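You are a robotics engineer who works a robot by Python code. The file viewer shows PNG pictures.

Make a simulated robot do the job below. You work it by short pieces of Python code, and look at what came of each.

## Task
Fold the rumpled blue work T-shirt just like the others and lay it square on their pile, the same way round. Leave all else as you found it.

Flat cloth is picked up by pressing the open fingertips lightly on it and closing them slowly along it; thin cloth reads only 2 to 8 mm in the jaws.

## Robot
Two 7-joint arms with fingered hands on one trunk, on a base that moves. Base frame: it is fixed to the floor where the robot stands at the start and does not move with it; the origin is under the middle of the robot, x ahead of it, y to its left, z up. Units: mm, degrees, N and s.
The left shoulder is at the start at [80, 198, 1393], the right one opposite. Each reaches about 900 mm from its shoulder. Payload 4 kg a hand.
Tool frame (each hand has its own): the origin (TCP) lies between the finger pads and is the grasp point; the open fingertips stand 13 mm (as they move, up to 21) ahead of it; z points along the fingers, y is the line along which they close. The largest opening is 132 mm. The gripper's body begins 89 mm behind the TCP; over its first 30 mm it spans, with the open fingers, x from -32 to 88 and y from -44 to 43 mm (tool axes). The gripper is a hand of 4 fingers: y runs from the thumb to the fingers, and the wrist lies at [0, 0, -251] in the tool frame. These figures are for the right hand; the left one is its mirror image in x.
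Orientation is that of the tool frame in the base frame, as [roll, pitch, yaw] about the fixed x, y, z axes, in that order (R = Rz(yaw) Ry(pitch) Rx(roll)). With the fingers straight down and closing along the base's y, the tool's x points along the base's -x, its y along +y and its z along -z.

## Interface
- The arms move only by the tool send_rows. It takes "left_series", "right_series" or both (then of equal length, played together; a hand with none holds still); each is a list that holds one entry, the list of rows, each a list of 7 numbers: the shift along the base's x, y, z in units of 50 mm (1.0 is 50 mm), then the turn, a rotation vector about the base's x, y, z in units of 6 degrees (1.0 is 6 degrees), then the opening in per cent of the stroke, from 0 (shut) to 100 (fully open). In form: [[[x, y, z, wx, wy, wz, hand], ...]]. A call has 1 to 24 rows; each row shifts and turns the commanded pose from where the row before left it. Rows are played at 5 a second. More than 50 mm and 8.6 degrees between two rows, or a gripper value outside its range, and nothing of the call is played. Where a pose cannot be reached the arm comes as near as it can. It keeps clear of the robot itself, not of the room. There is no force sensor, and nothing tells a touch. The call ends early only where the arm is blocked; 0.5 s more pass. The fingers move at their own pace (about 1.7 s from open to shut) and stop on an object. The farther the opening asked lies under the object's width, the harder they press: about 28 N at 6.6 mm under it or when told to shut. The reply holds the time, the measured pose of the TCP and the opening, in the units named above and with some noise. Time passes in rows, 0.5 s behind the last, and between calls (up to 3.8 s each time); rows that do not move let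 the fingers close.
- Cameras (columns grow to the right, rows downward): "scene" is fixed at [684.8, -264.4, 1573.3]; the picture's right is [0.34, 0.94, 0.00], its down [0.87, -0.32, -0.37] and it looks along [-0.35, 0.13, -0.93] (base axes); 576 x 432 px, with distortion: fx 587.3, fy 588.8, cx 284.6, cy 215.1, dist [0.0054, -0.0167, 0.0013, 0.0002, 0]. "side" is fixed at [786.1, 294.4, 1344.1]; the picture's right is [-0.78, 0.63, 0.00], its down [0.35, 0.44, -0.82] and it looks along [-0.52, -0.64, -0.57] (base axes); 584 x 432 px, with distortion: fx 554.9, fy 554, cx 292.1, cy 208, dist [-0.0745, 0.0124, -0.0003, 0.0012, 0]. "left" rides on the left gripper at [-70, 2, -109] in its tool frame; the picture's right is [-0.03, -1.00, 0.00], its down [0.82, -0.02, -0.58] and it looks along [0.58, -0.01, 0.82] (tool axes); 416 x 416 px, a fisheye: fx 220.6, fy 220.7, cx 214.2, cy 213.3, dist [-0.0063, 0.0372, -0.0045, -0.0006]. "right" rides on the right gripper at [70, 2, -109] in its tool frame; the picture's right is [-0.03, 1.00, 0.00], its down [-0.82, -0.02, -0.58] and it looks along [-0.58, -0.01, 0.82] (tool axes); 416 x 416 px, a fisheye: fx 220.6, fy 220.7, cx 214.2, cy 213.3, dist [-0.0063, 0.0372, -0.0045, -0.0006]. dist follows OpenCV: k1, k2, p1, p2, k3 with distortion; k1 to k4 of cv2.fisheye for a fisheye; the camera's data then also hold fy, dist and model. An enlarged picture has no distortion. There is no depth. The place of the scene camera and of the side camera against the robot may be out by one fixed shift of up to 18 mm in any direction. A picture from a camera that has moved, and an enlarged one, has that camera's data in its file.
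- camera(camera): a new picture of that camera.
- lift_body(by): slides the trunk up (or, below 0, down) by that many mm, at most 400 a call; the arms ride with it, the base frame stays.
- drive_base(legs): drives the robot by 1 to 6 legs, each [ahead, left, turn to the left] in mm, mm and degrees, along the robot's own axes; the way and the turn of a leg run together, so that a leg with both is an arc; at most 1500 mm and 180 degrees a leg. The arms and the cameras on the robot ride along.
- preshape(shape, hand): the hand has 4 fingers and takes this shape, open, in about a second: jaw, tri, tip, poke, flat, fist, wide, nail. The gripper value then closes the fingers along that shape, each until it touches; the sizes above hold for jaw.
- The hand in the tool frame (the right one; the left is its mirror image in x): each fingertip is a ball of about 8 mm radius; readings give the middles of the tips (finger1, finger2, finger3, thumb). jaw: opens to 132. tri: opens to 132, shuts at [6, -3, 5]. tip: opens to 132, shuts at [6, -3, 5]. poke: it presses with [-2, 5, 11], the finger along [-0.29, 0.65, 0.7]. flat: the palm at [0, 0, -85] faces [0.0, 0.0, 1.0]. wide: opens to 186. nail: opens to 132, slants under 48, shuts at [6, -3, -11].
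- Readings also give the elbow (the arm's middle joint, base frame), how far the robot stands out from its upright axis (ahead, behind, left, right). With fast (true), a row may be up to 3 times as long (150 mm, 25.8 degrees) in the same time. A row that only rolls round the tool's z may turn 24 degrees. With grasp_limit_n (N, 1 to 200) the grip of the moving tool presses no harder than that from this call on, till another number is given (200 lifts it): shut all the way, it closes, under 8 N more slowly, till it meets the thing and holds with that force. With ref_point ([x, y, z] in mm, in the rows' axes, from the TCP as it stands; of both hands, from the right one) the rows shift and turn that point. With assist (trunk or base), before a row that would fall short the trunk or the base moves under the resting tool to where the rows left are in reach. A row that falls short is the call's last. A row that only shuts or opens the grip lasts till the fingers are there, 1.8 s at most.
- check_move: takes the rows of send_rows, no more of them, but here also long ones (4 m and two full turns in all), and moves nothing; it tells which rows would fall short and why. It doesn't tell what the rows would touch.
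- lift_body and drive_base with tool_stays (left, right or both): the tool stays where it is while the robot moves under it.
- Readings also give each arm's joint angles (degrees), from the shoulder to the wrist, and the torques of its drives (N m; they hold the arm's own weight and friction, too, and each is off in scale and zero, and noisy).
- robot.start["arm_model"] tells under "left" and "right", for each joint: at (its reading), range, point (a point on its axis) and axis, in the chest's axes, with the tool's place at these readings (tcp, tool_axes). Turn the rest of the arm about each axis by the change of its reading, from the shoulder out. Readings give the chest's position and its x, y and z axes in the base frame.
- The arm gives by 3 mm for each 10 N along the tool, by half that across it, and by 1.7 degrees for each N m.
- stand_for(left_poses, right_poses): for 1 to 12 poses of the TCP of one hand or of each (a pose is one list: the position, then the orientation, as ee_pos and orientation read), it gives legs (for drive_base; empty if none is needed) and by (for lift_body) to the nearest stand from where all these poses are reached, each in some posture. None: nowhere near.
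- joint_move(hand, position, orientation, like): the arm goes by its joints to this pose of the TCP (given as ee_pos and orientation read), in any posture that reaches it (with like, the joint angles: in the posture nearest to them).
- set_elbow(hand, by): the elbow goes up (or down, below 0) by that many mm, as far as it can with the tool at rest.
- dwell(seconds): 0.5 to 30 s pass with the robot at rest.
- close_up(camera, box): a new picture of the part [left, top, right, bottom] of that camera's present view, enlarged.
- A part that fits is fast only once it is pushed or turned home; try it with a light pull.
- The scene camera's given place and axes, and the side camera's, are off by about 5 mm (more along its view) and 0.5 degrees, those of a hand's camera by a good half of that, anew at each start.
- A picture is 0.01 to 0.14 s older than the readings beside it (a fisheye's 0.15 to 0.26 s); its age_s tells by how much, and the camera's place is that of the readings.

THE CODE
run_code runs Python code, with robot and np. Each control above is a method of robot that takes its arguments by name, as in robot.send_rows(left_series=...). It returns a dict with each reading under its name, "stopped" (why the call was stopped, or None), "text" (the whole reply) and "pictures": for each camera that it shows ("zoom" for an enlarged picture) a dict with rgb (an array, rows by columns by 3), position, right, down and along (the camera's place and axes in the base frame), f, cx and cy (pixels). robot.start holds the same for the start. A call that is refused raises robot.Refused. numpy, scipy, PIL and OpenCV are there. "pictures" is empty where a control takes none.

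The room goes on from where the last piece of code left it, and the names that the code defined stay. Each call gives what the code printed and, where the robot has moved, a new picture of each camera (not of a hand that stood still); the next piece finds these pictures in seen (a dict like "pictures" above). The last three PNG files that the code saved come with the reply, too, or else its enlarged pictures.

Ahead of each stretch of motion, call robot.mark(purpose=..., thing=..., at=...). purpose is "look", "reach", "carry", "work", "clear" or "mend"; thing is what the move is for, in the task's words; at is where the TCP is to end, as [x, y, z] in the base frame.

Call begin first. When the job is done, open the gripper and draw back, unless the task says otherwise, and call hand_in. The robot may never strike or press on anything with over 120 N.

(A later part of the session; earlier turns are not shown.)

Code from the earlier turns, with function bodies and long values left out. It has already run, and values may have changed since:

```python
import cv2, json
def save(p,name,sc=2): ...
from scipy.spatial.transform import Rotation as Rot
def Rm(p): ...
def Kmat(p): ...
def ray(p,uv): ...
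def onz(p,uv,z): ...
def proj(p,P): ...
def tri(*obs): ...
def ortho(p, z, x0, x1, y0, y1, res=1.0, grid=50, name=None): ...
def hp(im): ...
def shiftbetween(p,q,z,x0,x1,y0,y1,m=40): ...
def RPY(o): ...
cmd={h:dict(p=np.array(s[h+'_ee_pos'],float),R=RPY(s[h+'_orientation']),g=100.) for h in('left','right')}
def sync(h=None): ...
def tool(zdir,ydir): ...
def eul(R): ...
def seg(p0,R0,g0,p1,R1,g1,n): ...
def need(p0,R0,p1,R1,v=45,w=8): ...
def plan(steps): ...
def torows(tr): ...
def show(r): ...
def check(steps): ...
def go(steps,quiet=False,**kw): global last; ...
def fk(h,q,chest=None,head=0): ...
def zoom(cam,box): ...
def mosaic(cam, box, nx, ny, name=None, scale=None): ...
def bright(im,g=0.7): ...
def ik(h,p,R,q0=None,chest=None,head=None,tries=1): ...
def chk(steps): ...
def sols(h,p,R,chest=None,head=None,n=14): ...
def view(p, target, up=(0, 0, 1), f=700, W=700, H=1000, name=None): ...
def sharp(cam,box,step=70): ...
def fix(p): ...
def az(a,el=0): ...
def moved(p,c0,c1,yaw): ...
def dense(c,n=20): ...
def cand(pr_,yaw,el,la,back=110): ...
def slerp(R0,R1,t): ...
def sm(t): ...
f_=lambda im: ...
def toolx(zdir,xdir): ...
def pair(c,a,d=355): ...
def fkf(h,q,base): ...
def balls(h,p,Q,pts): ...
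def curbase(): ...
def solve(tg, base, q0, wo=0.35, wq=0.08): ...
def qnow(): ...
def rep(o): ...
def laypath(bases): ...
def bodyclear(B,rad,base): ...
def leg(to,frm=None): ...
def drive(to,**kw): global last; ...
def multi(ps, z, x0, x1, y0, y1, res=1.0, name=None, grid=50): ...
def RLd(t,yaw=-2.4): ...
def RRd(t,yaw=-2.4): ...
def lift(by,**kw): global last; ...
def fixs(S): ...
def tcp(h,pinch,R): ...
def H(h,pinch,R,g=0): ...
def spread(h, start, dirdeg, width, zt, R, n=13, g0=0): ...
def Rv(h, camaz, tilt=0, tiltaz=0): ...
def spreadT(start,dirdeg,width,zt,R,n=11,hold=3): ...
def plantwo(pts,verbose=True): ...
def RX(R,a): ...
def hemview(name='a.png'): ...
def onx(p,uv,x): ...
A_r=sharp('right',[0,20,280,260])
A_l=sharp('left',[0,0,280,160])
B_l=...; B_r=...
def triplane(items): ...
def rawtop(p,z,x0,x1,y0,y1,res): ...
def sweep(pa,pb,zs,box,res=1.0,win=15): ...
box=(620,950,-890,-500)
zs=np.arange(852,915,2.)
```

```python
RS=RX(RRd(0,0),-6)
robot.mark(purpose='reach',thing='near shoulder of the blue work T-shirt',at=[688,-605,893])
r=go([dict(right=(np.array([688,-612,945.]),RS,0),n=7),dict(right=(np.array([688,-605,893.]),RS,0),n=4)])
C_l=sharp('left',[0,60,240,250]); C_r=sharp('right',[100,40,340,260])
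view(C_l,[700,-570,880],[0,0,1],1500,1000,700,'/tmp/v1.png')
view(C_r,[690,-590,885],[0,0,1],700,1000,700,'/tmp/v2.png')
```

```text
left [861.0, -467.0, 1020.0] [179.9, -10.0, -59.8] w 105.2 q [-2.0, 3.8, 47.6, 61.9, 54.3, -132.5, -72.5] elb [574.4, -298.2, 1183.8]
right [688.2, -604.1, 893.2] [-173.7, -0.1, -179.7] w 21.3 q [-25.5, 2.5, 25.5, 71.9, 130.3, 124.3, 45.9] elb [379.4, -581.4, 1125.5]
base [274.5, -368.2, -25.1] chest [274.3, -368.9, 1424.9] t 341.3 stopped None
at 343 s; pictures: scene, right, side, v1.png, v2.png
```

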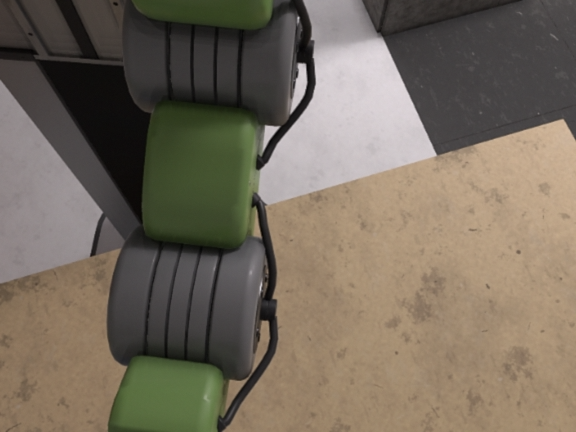

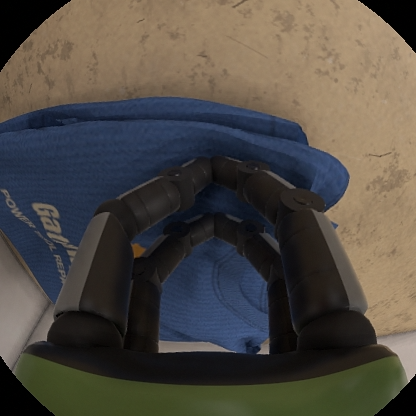

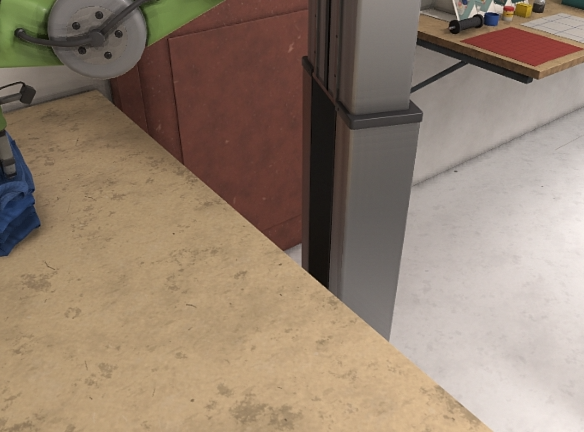

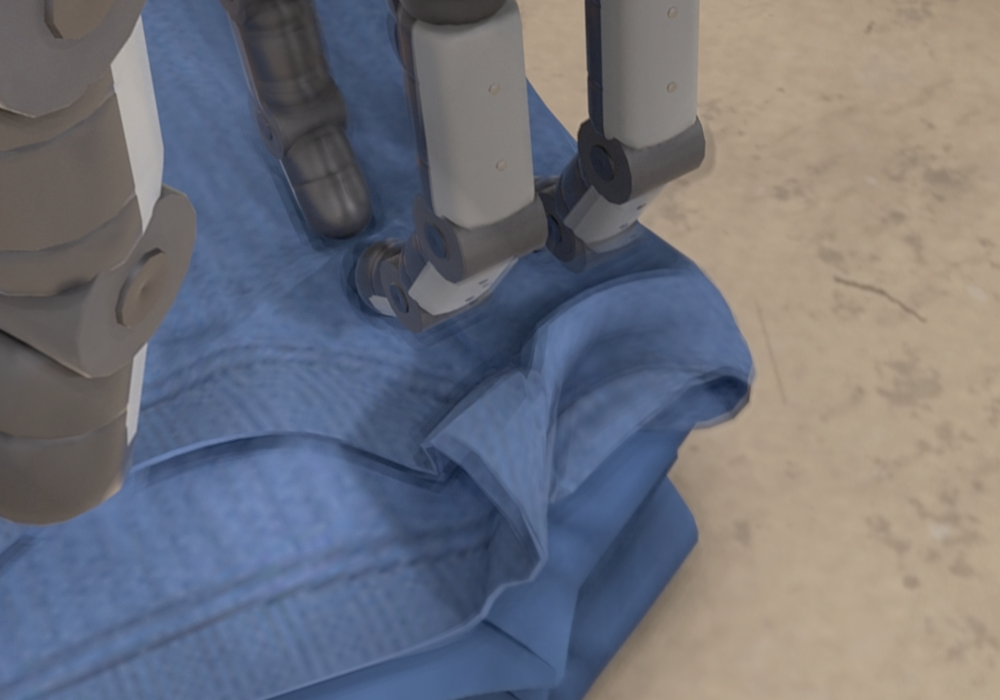

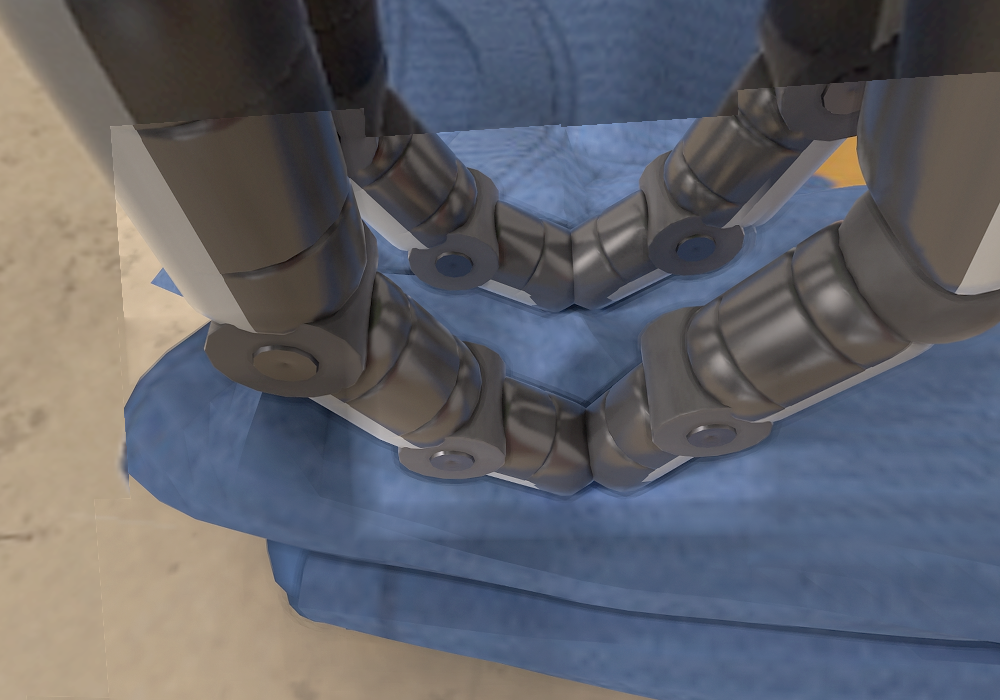

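```python
robot.mark(purpose='work',thing='smooth the near shoulder of the blue work T-shirt',at=[688,-557,886])
T=spreadT((688,-605),90,92,878,RS,n=10,hold=2)
r=go(dict(right=T))
C_l=sharp('left',[0,60,240,250]); C_r=sharp('right',[100,40,340,260])
view(C_l,[700,-570,880],[0,0,1],1500,1000,700,'/tmp/v1.png')
view(C_r,[690,-560,885],[0,0,1],700,1000,700,'/tmp/v2.png')
```

```text
left [861.0, -466.9, 1020.0] [179.9, -10.0, -59.8] w 105.2 q [-2.0, 3.8, 47.6, 61.9, 54.3, -132.5, -72.5] elb [574.4, -298.2, 1183.8]
right [688.2, -557.1, 887.0] [-173.7, -0.1, -179.7] w 89.7 q [-31.7, 3.8, 23.8, 71.1, 130.9, 123.4, 52.7] elb [382.9, -567.5, 1126.4]
base [274.5, -368.2, -25.1] chest [274.3, -368.7, 1424.9] t 346.2 stopped None
at 346 s; pictures: scene, right, side, v1.png, v2.png
```

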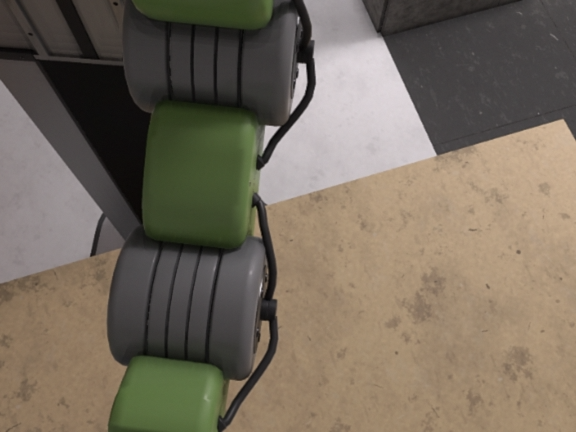

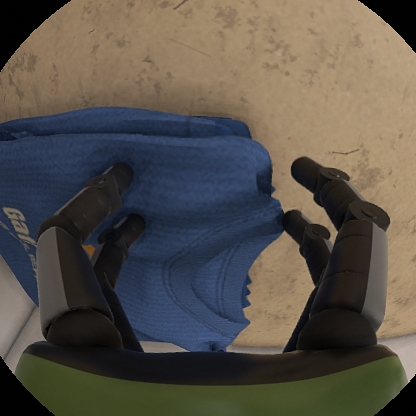

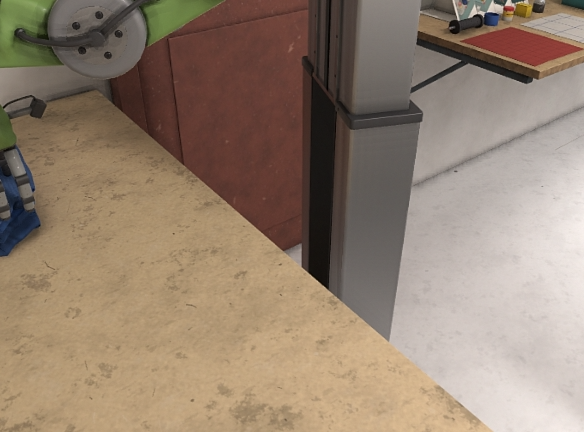

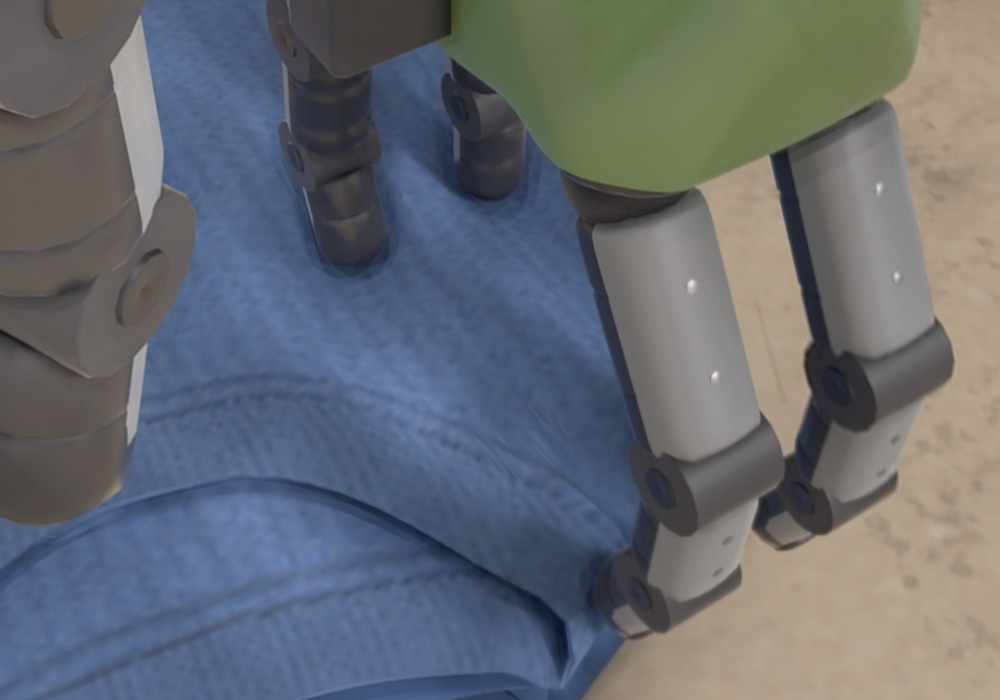

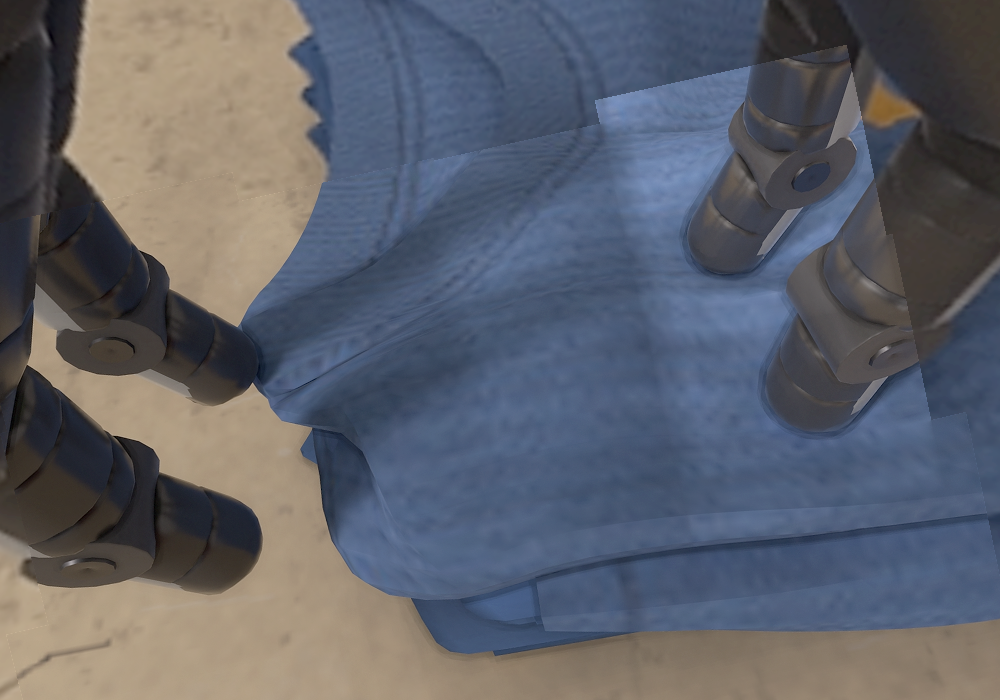

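```python
LS=RX(RLd(7,-4),-6)
pr=cmd['right']['p'].copy()
st=[dict(right=(pr+[0,3,40],RS,72),left=(np.array([866,-490,1010.]),Rot.from_rotvec(0.25*(LS*cmd['left']['R'].inv()).as_rotvec())*cmd['left']['R'],0),n=3),
    dict(right=(np.array([690,-680,1020.]),RRd(10,25),100),left=(np.array([895,-615,950.]),LS,0),n=7),
    dict(left=(np.array([897,-612,895.]),LS,0),n=4)]
if chk(st):
    robot.mark(purpose='reach',thing='far shoulder of the blue work T-shirt',at=[897,-612,895])
    r=go(st)
    C_l=sharp('left',[80,40,360,260]); C_r=sharp('right',[100,40,340,260])
    view(C_l,[897,-570,885],[1,0,0],700,1000,700,'/tmp/v1.png')
    view(C_r,[900,-580,885],[0,0,1],1500,1000,700,'/tmp/v2.png')
```

```text
14 rows: every row is in reach
left [897.8, -611.3, 894.9] [174.1, -7.2, -3.5] w 7.3 q [-14.5, 43.0, 10.1, 27.6, 24.9, -84.3, -30.3] elb [635.3, -394.9, 1230.5]
right [688.8, -679.4, 1019.0] [-179.7, 9.7, -155.2] w 130.7 q [-8.5, -7.1, 48.0, 77.5, 130.1, 143.3, -4.9] elb [375.4, -613.4, 1154.6]
base [274.5, -368.2, -25.1] chest [274.7, -369.8, 1425.7] t 349.5 stopped None
at 351 s; pictures: scene, right, left, side, v1.png, v2.png
```

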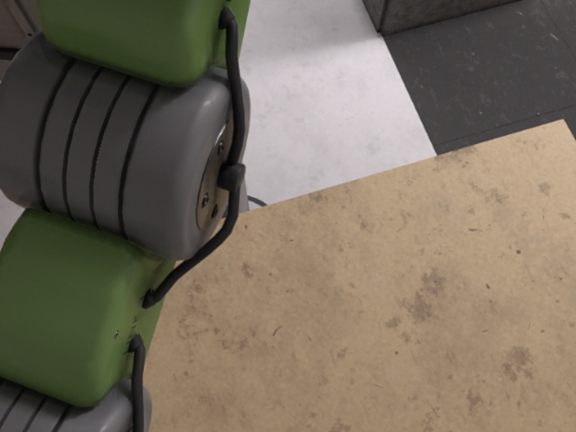

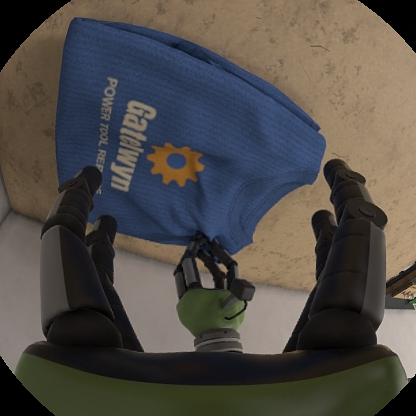

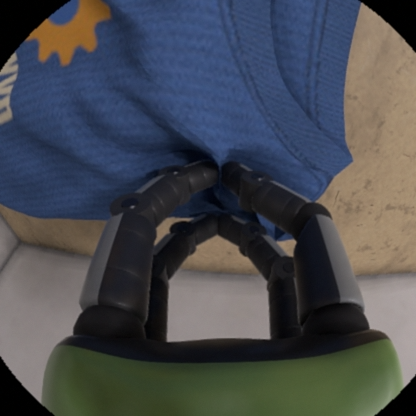

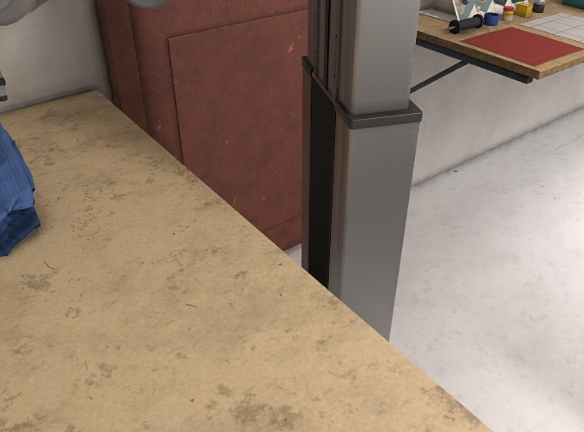

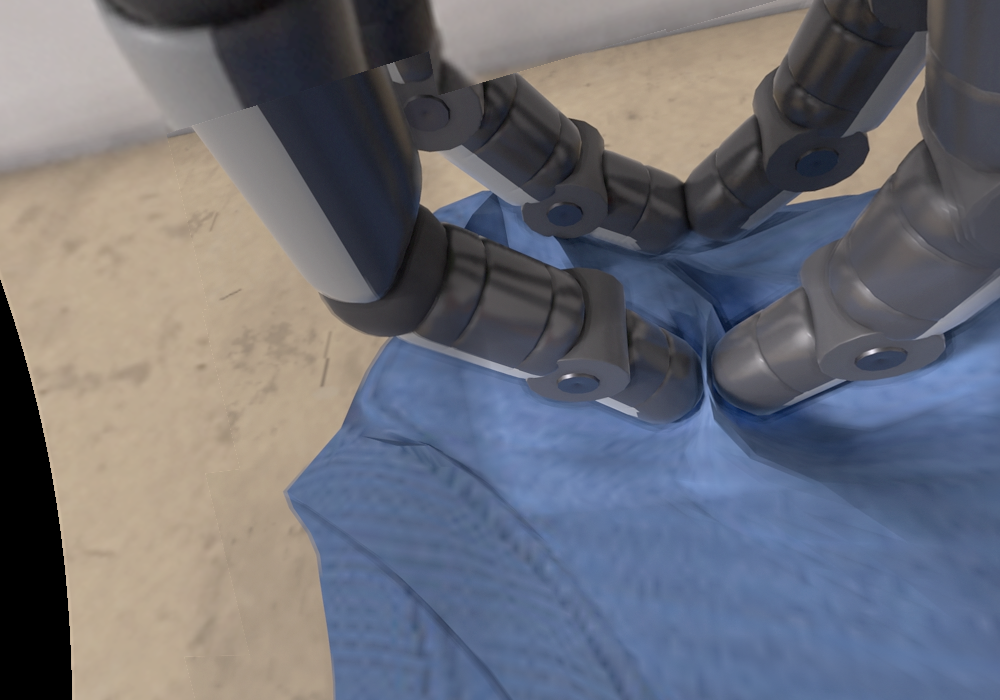

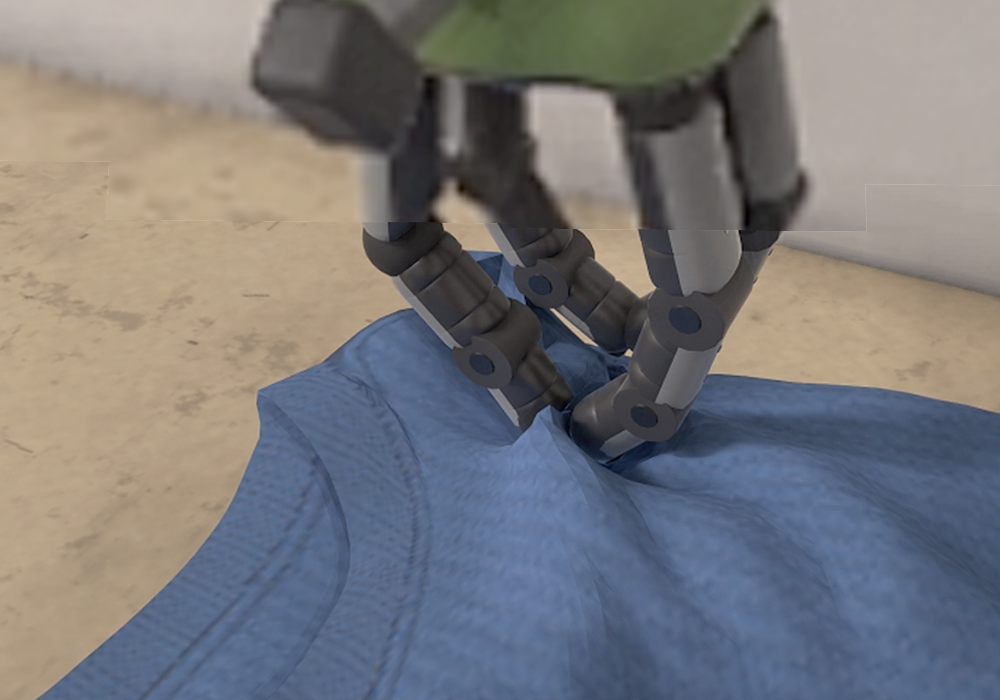

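```python
robot.mark(purpose='work',thing='smooth the far shoulder of the blue work T-shirt',at=[900,-566,886])
T=spreadT((897,-612),86,92,878,LS,n=10,hold=2)
r=go(dict(left=T))
C_l=sharp('left',[80,40,360,260]); C_r=sharp('right',[100,40,340,280])
view(C_l,[897,-570,885],[1,0,0],700,1000,700,'/tmp/v1.png')
view(C_r,[900,-580,885],[0,0,1],1500,1000,700,'/tmp/v2.png')
```

```text
left [898.3, -564.2, 885.7] [174.0, -7.2, -3.5] w 93.7 q [-10.6, 31.6, 17.7, 35.3, 27.6, -89.6, -32.3] elb [618.6, -361.5, 1200.9]
right [689.2, -679.5, 1018.8] [-179.7, 9.7, -155.2] w 130.7 q [-8.5, -7.0, 48.0, 77.4, 130.2, 143.3, -4.9] elb [375.4, -613.4, 1154.6]
base [274.5, -368.2, -25.1] chest [274.8, -369.8, 1425.7] t 353.9 stopped None
at 354 s; pictures: scene, left, side, v1.png, v2.png
```

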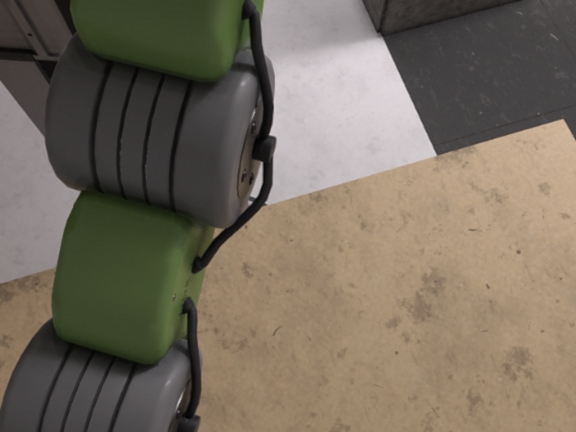

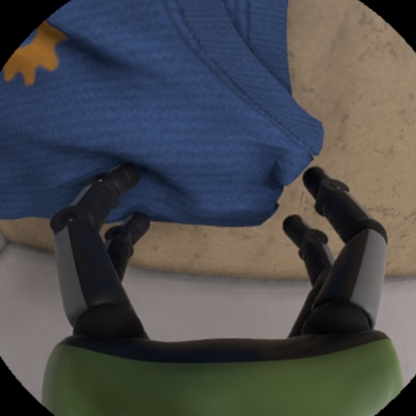

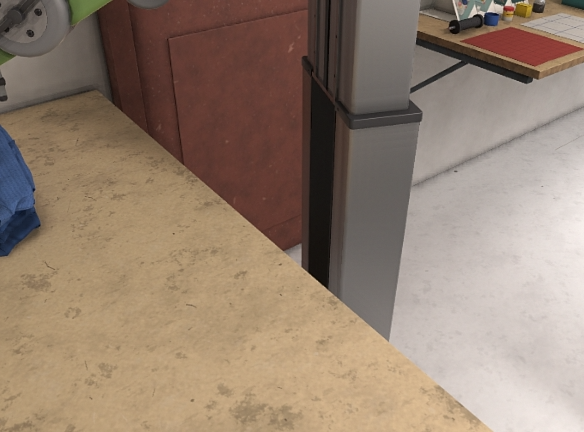

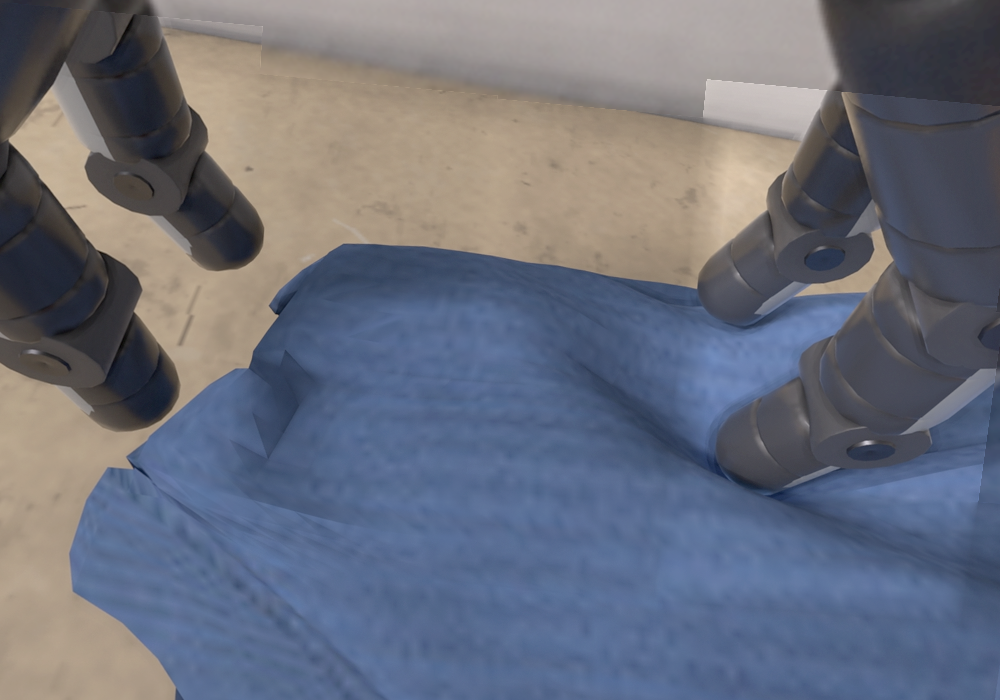

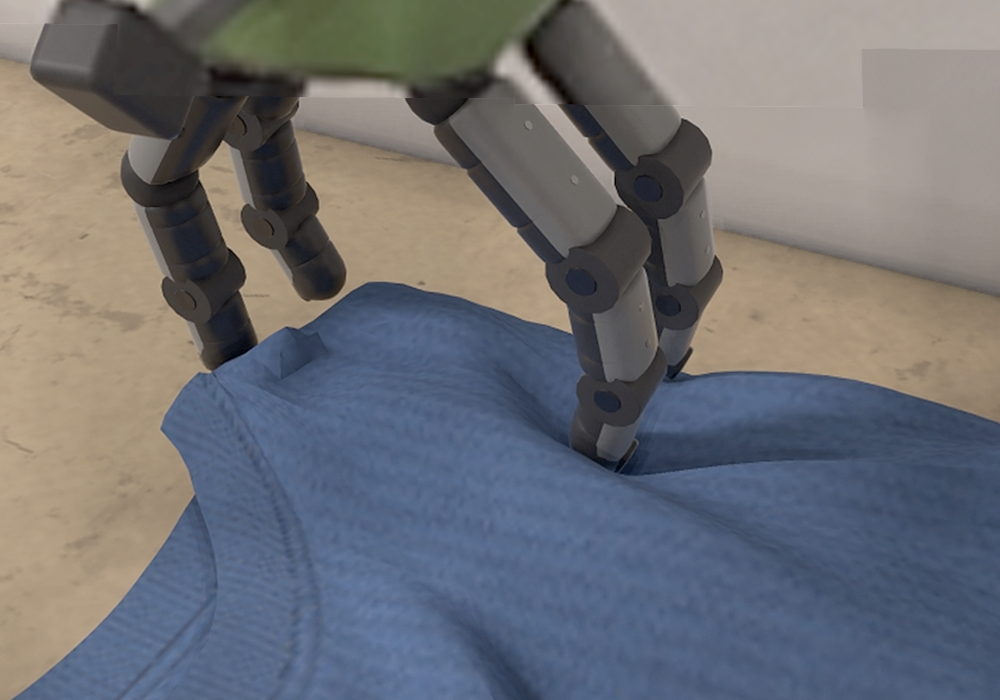

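```python
pl=cmd['left']['p'].copy()
st=[dict(left=(pl+[0,4,40],LS,74),right=(np.array([705,-683,1035.]),RRd(8,17),100),n=3),
    dict(left=(np.array([850,-440,990.]),Rv('left',105,25,-75),100),right=(np.array([760,-700,1075.]),RRd(3,0),100))]
if chk(st):
    robot.mark(purpose='clear',thing='blue work T-shirt on the pile',at=[850,-440,990])
    r=go(st)
    D_r=sharp('right',[50,0,380,250]); D_l=sharp('left',[40,40,300,300])
    multi([D_r],888,580,980,-930,-470,res=0.5,name='/tmp/B_r.png')
    view(D_l,[790,-640,870],[0,0,1],900,1100,750,'/tmp/v2.png')
```

```text
13 rows: every row is in reach
left [849.9, -437.0, 988.8] [-179.8, -24.9, -75.3] w 131.8 q [8.9, -5.5, 40.8, 75.9, 62.0, -119.7, -103.3] elb [530.0, -254.0, 1144.3]
right [759.4, -698.4, 1074.1] [-179.9, 2.9, 179.7] w 130.7 q [-11.3, 15.0, 47.5, 54.8, 117.0, 152.1, 13.4] elb [467.5, -632.2, 1217.5]
base [274.5, -368.2, -25.1] chest [274.7, -369.1, 1425.8] t 357.1 stopped None
at 357 s; pictures: scene, right, left, side, B_r.png, v2.png
```

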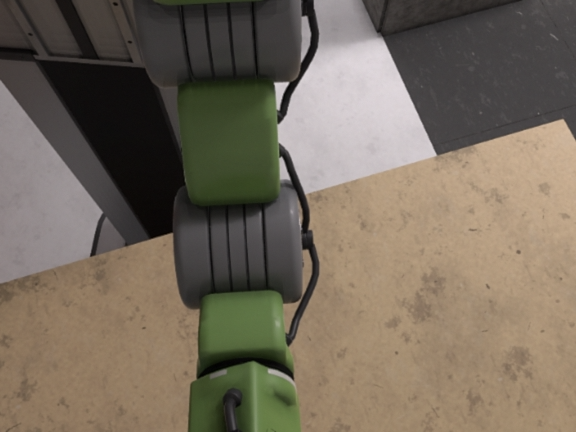

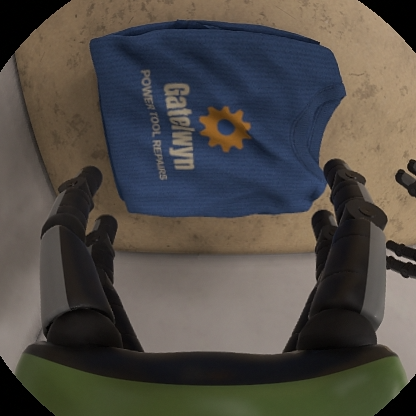

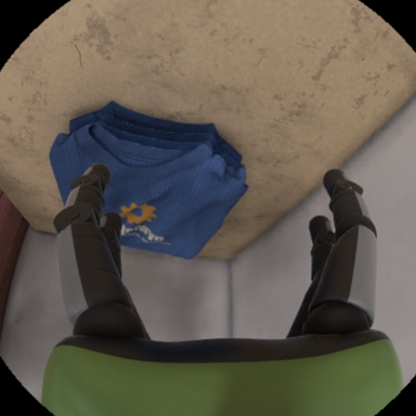

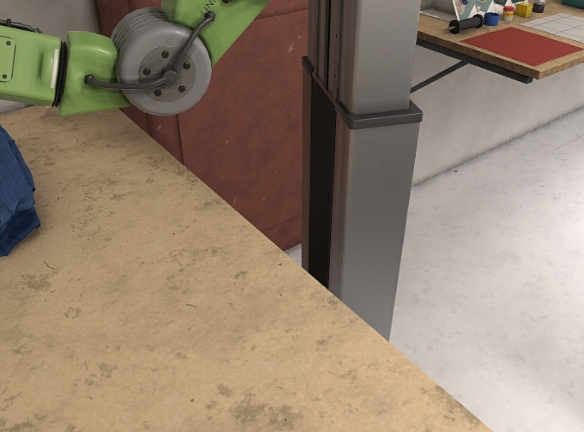

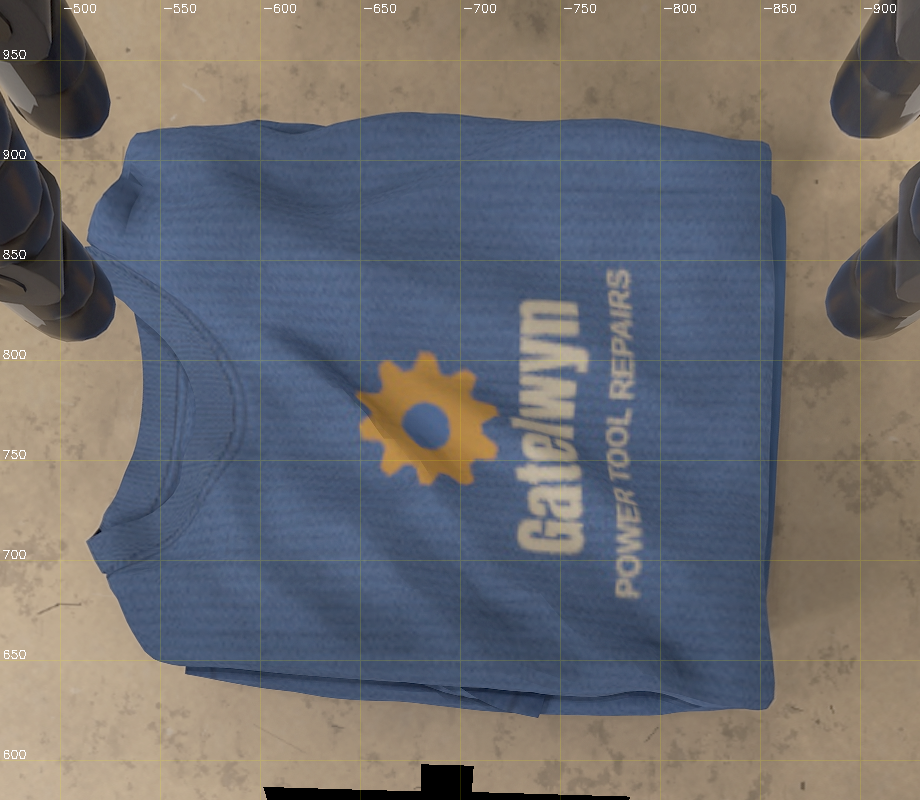

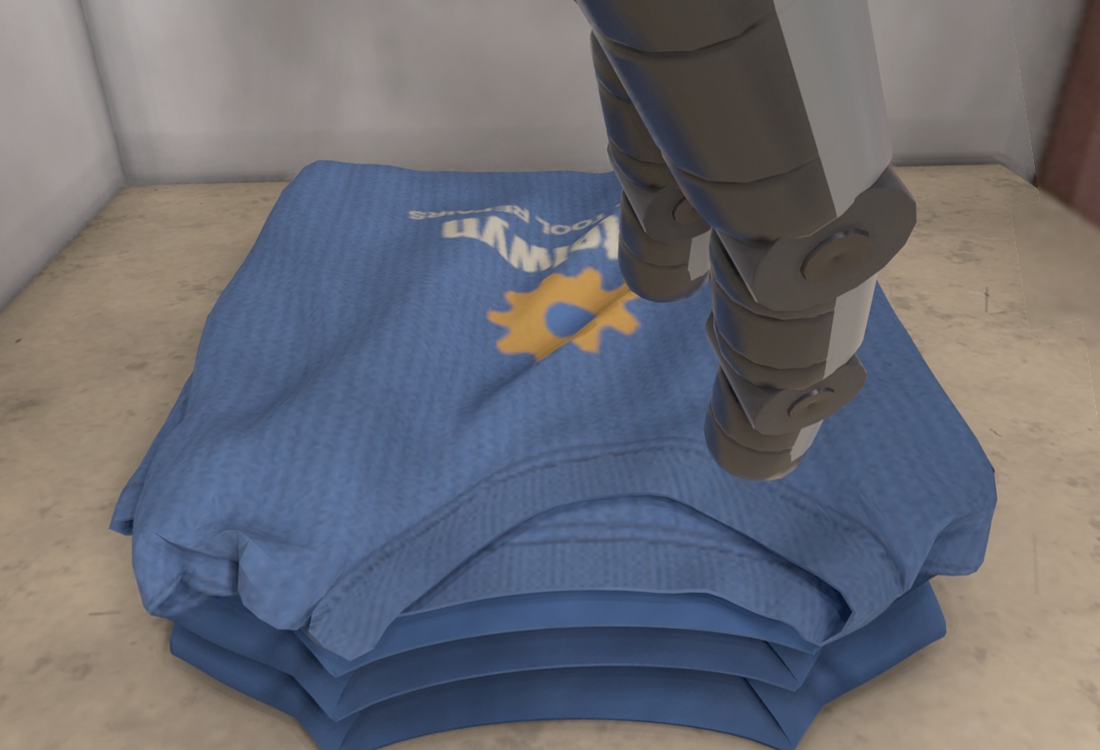

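```python
print(D_r['position'],D_l['position'])
Z,C=sweep(D_r,D_l,zs,box)
print('y:',list(range(-520,-890,-20)))
for x in range(930,630,-20):
    print(x,' '.join(('%4d'%Z[950-x,-500-y] if C[950-x,-500-y]>0.4 else '   .') for y in range(-520,-890,-20)))
multi([D_l],888,580,980,-930,-470,res=0.5,name='/tmp/B_l.png')
view(D_r,[635,-720,870],[0,0,1],1100,1100,500,'/tmp/v1.png')
view(D_l,[905,-560,875],[0,0,1],2200,900,700,'/tmp/v3.png')
```

```text
[ 684.2 -696.  1180.2] [ 819.6 -333.5 1058.7]
y: [-520, -540, -560, -580, -600, -620, -640, -660, -680, -700, -720, -740, -760, -780, -800, -820, -840, -860, -880]
930    .    .    .  866  860  856  868  870  874  870  870  868  868  868  866  862  852    .    .
910    .    .    .    .    .  856    .  880  858  898  896  894  890  894  886  852  852    .    .
890  858    .    .  894  890    .    .    .    .    .  882  852  884  884  882  886  858    .    .
870    .  886  876    .  852  894    .    .  884  854  880  876  882  884  886  884  856    .    .
850  894  878    .    .    .  904  906  902  902  900  898    .    .  878  876  880  878  880    .
830    .  872  874  878  884  882    .  904  902    .  894    .  896    .  878  892  878  878    .
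810    .    .  872  910  884  882  878    .  886  874  888    .  910    .  886    .  874  878    .
790    .    .    .  872  874  882    .    .    .    .    .    .    .    .  886  886  874  878    .
770    .    .    .    .  874  874    .    .    .    .    .    .  890    .  860    .    .  878    .
750    .    .    .    .    .  888  876    .    .    .    .    .    .    .    .    .    .    .    .
730    .  864    .    .    .    .    .    .  876    .    .    .    .    .    .    .    .    .    .
710    .  852    .    .    .    .    .    .    .  860    .    .    .    .    .    .    .    .    .
690  870    .    .    .    .    .    .    .    .    .    .    .    .    .    .    .    .    .    .
670    .  882    .    .  872    .    .    .    .    .    .    .    .    .    .    .    .    .    .
650    .    .    .  866  866  860    .    .    .    .    .    .    .    .    .    .    .    .    .
at 357 s; pictures: B_l.png, v1.png, v3.png
```

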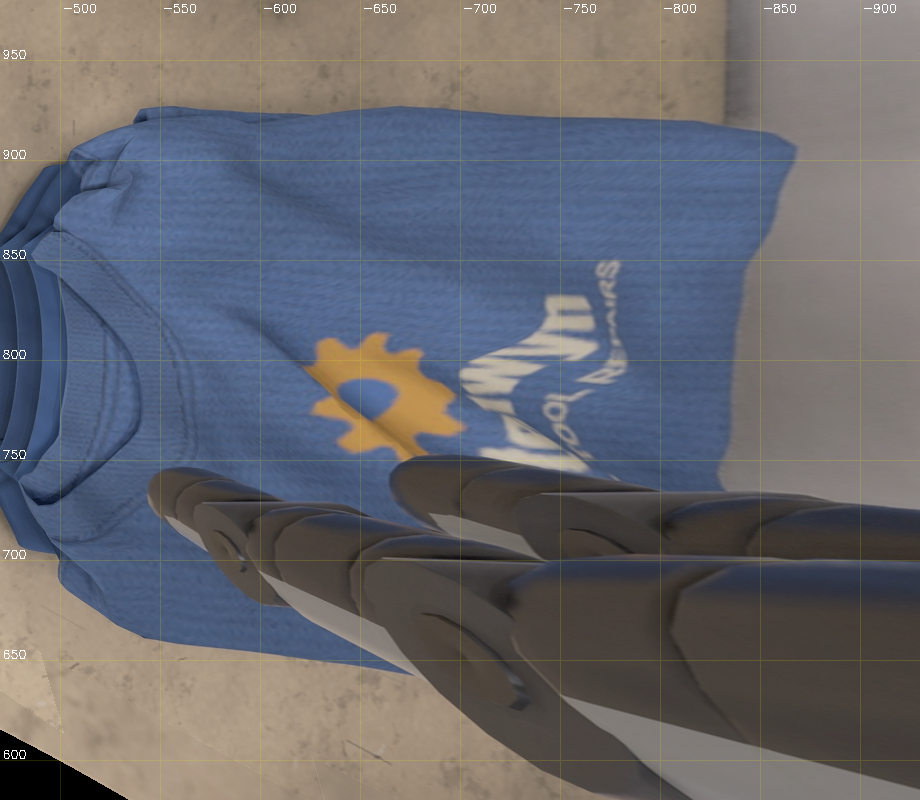

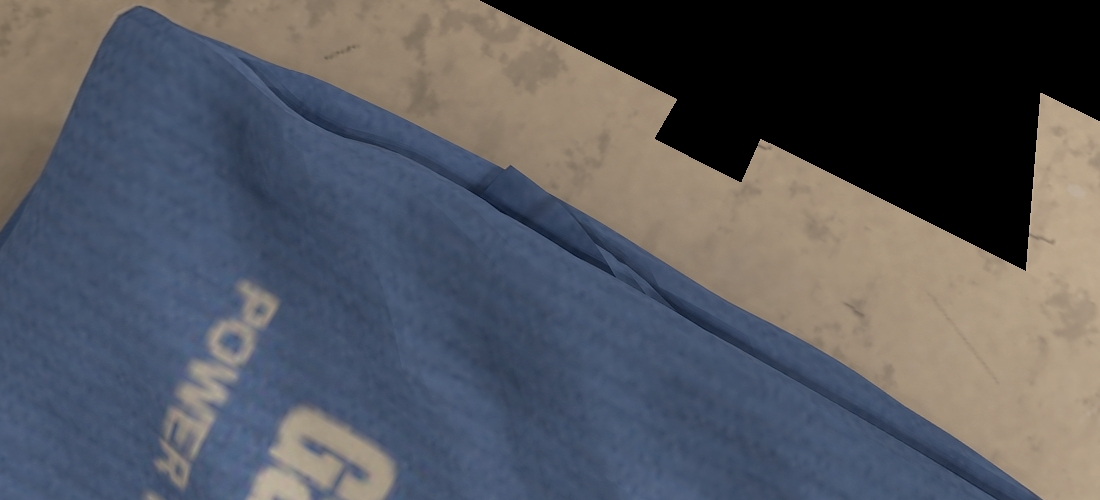

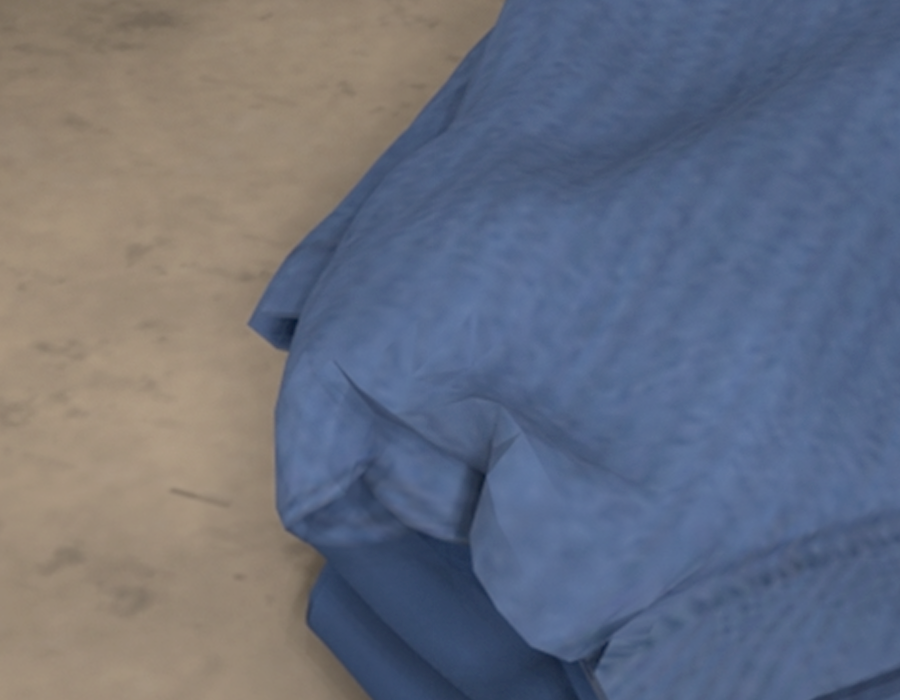

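```python
b=curbase(); print(b, qnow())
import copy
for dz in [-130,-200]:
    for nm,p,R in [('ridge',[852,-665,886],RRd(0,0)),('farfold',[880,-790,886],RRd(6,-15)),('nearfold',[665,-790,886],RRd(0,0)),('nearmid',[675,-680,886],RRd(0,0))]:
        bb=list(b); 
        try:
            bb[3]+=dz
            o=solve({'right':(np.array(p,float),R,1.0)},bb,qnow())
            print(dz,nm,round(o['right']['err'],1),round(o['right']['dev'],1),o['right']['q'].round(0))
        except Exception as e:
            print('err',e); break
```

```text
[274.5, -368.2, -25.1, 1425.8] {'left': array([   8.9,   -5.5,   40.8,   75.9,   62. , -119.7, -103.3]), 'right': array([-11.3,  15. ,  47.5,  54.8, 117. , 152.1,  13.4])}
-130 ridge 0.1 0.7 [-17.  44.  17.  38. 138. 122.  40.]
-130 farfold 0.2 2.1 [ -6.  57.   6.  30. 149. 101.  54.]
-130 nearfold 0.0 0.1 [  3.   1.  51.  61. 119. 149.   1.]
-130 nearmid 0.0 0.0 [-11.  -9.  58.  64. 118. 150.  14.]
-200 ridge 0.1 0.6 [-17.  45.  24.  40. 128. 137.  30.]
-200 farfold 0.1 1.4 [ -6.  57.  12.  33. 142. 116.  47.]
-200 nearfold 0.0 0.4 [  3.  -5.  79.  40. 118. 150.   0.]
-200 nearmid 0.2 2.8 [-11. -17.  83.  51. 117. 152.  13.]
at 357 s; pictures: none, as the robot has not moved
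```

```python
robot.mark(purpose='reach',thing='pat the blue work T-shirt flat',at=[760,-700,945])
r=lift(-130); show(r)
E0=sharp('left',[60,100,290,300],step=60)
view(E0,[790,-660,875],[0,0,1],900,1100,500,'/tmp/v1.png')
st=[dict(right=(np.array([858,-665,935.]),RRd(0,0),55),n=5),dict(right=(np.array([858,-665,886.]),None,55),n=4),dict(right=(None,None,None),n=1)]
if chk(st):
    robot.mark(purpose='work',thing='pat the blue work T-shirt flat',at=[858,-665,886])
    r=go(st)
    E1=sharp('left',[60,100,290,300],step=60)
    view(E1,[790,-660,875],[0,0,1],900,1100,500,'/tmp/v2.png')
```

```text
left [850.2, -438.1, 861.1] [-179.8, -24.9, -75.0] w 131.8 q [8.9, -4.1, 37.9, 77.9, 62.5, -120.5, -102.5] elb [533.4, -252.4, 1009.2]
right [760.1, -699.6, 945.9] [-179.8, 3.0, 179.8] w 130.7 q [-11.4, 15.4, 46.5, 55.9, 116.3, 152.8, 12.7] elb [463.8, -630.9, 1090.6]
base [274.5, -368.2, -25.1] chest [274.1, -368.1, 1297.1] t 359.2 stopped None
10 rows: every row is in reach
left [849.7, -438.4, 860.5] [-179.8, -24.9, -75.0] w 131.8 q [8.8, -4.2, 37.9, 78.0, 62.4, -120.4, -102.5] elb [533.4, -252.4, 1009.2]
right [859.2, -663.2, 884.8] [-179.9, -0.1, -179.8] w 71.9 q [-17.0, 51.1, 7.7, 38.5, 138.9, 120.1, 41.0] elb [552.2, -622.3, 1136.6]
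base [274.5, -368.2, -25.1] chest [274.4, -368.0, 1297.1] t 361.6 stopped None
at 362 s; pictures: scene, right, left, side, v1.png, v2.png
```

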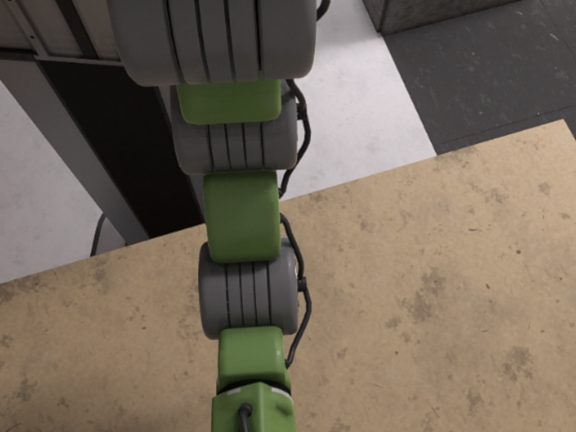

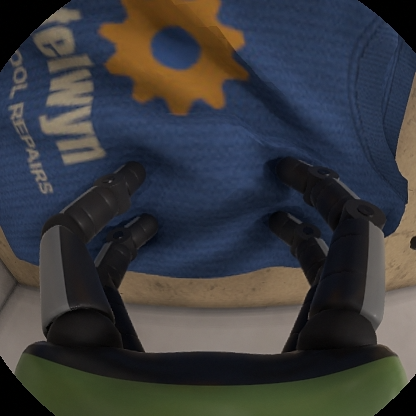

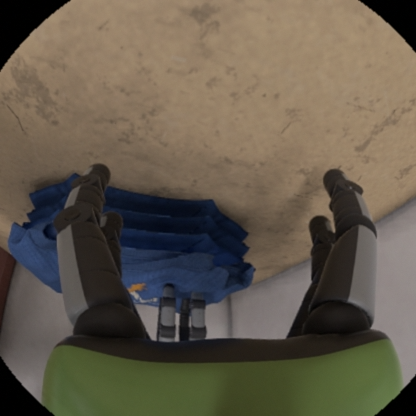

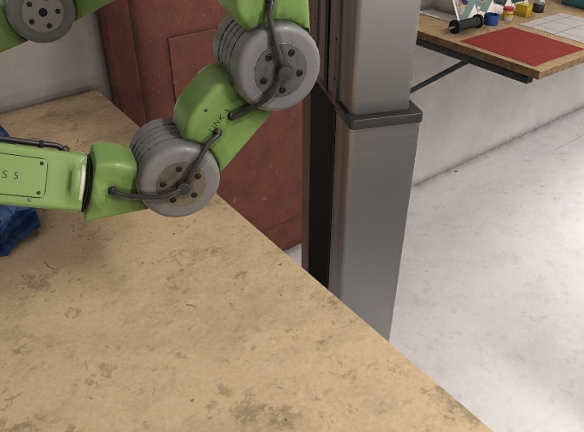

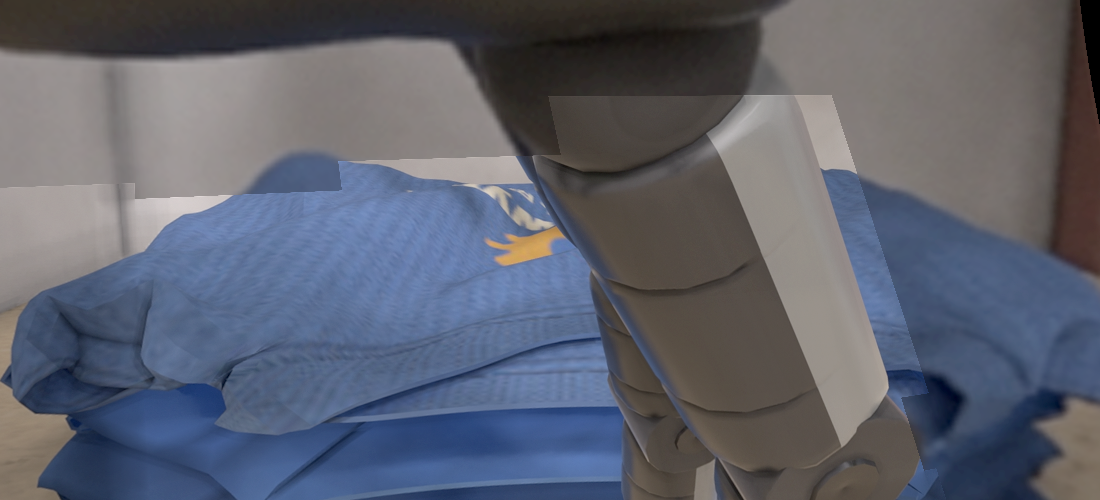

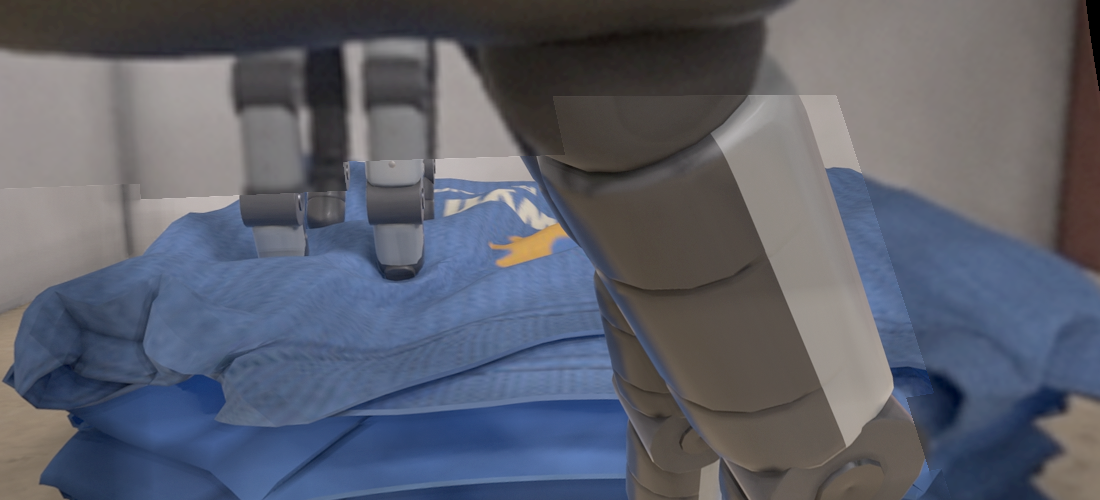

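```python
RF=RRd(5,-8)
st=[dict(right=(np.array([860,-668,925.]),None,55),n=2),dict(right=(np.array([880,-790,935.]),RF,55),n=4)]
if chk(st+[dict(right=(np.array([882,-790,886.]),RF,55))]):
    robot.mark(purpose='work',thing='pat the blue work T-shirt flat',at=[882,-790,886])
    r=go(st)
    E2=sharp('left',[60,160,290,330],step=60)
    view(E2,[790,-660,875],[0,0,1],900,1100,500,'/tmp/v2.png')
    E2r=sharp('right',[20,0,400,290])
    view(E2r,[860,-740,885],[1,0,0],400,1100,700,'/tmp/v3.png')
```

```text
8 rows: right hand would fall short: row 8 (row 8: the arm is stretched; short by 13.0 mm and 0.0 degrees; the last pose is in reach with the trunk moved by -50.0 mm)
at 362 s; pictures: scene, side
```

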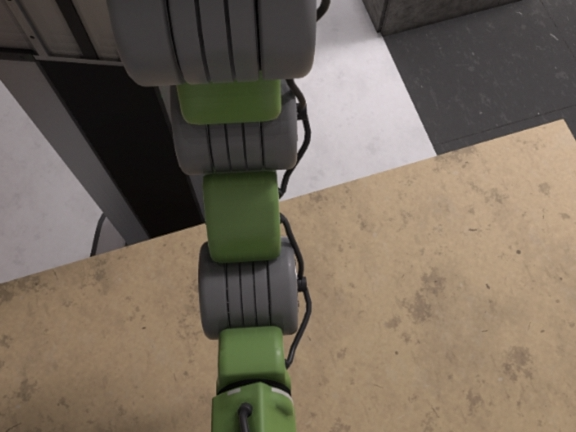

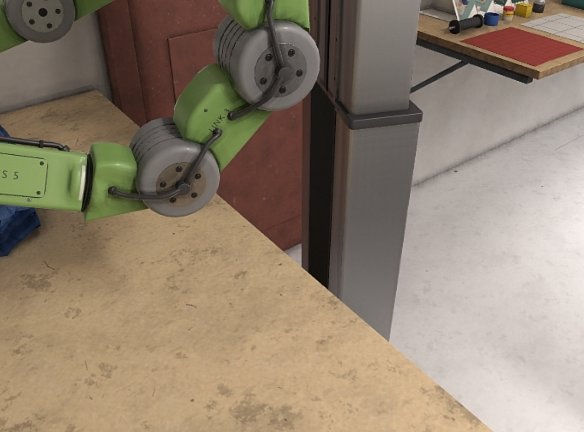

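```python
RF=RRd(11,-5)
st=[dict(right=(np.array([860,-668,925.]),None,55),n=2),dict(right=(np.array([878,-790,935.]),RF,55),n=4)]
if chk(st+[dict(right=(np.array([880,-790,886.]),RF,55))]):
    robot.mark(purpose='work',thing='pat the blue work T-shirt flat',at=[880,-790,886])
    r=go(st)
    E2=sharp('left',[60,160,290,330],step=60)
    view(E2,[790,-660,875],[0,0,1],900,1100,500,'/tmp/v2.png')
    E2r=sharp('right',[20,0,400,290])
    view(E2r,[860,-740,885],[1,0,0],400,1100,700,'/tmp/v3.png')
```

```text
8 rows: every row is in reach
left [849.9, -438.7, 860.3] [-179.8, -24.9, -75.0] w 131.8 q [8.8, -4.2, 37.9, 78.0, 62.4, -120.5, -102.5] elb [533.3, -251.4, 1014.7]
right [877.2, -788.8, 932.4] [-179.8, 10.8, 175.2] w 73.3 q [-5.2, 51.8, 9.5, 42.7, 144.9, 114.2, 37.9] elb [538.5, -679.6, 1142.4]
base [274.5, -368.2, -25.1] chest [276.3, -368.4, 1297.1] t 364.1 stopped None
at 364 s; pictures: scene, right, side, v2.png, v3.png
```

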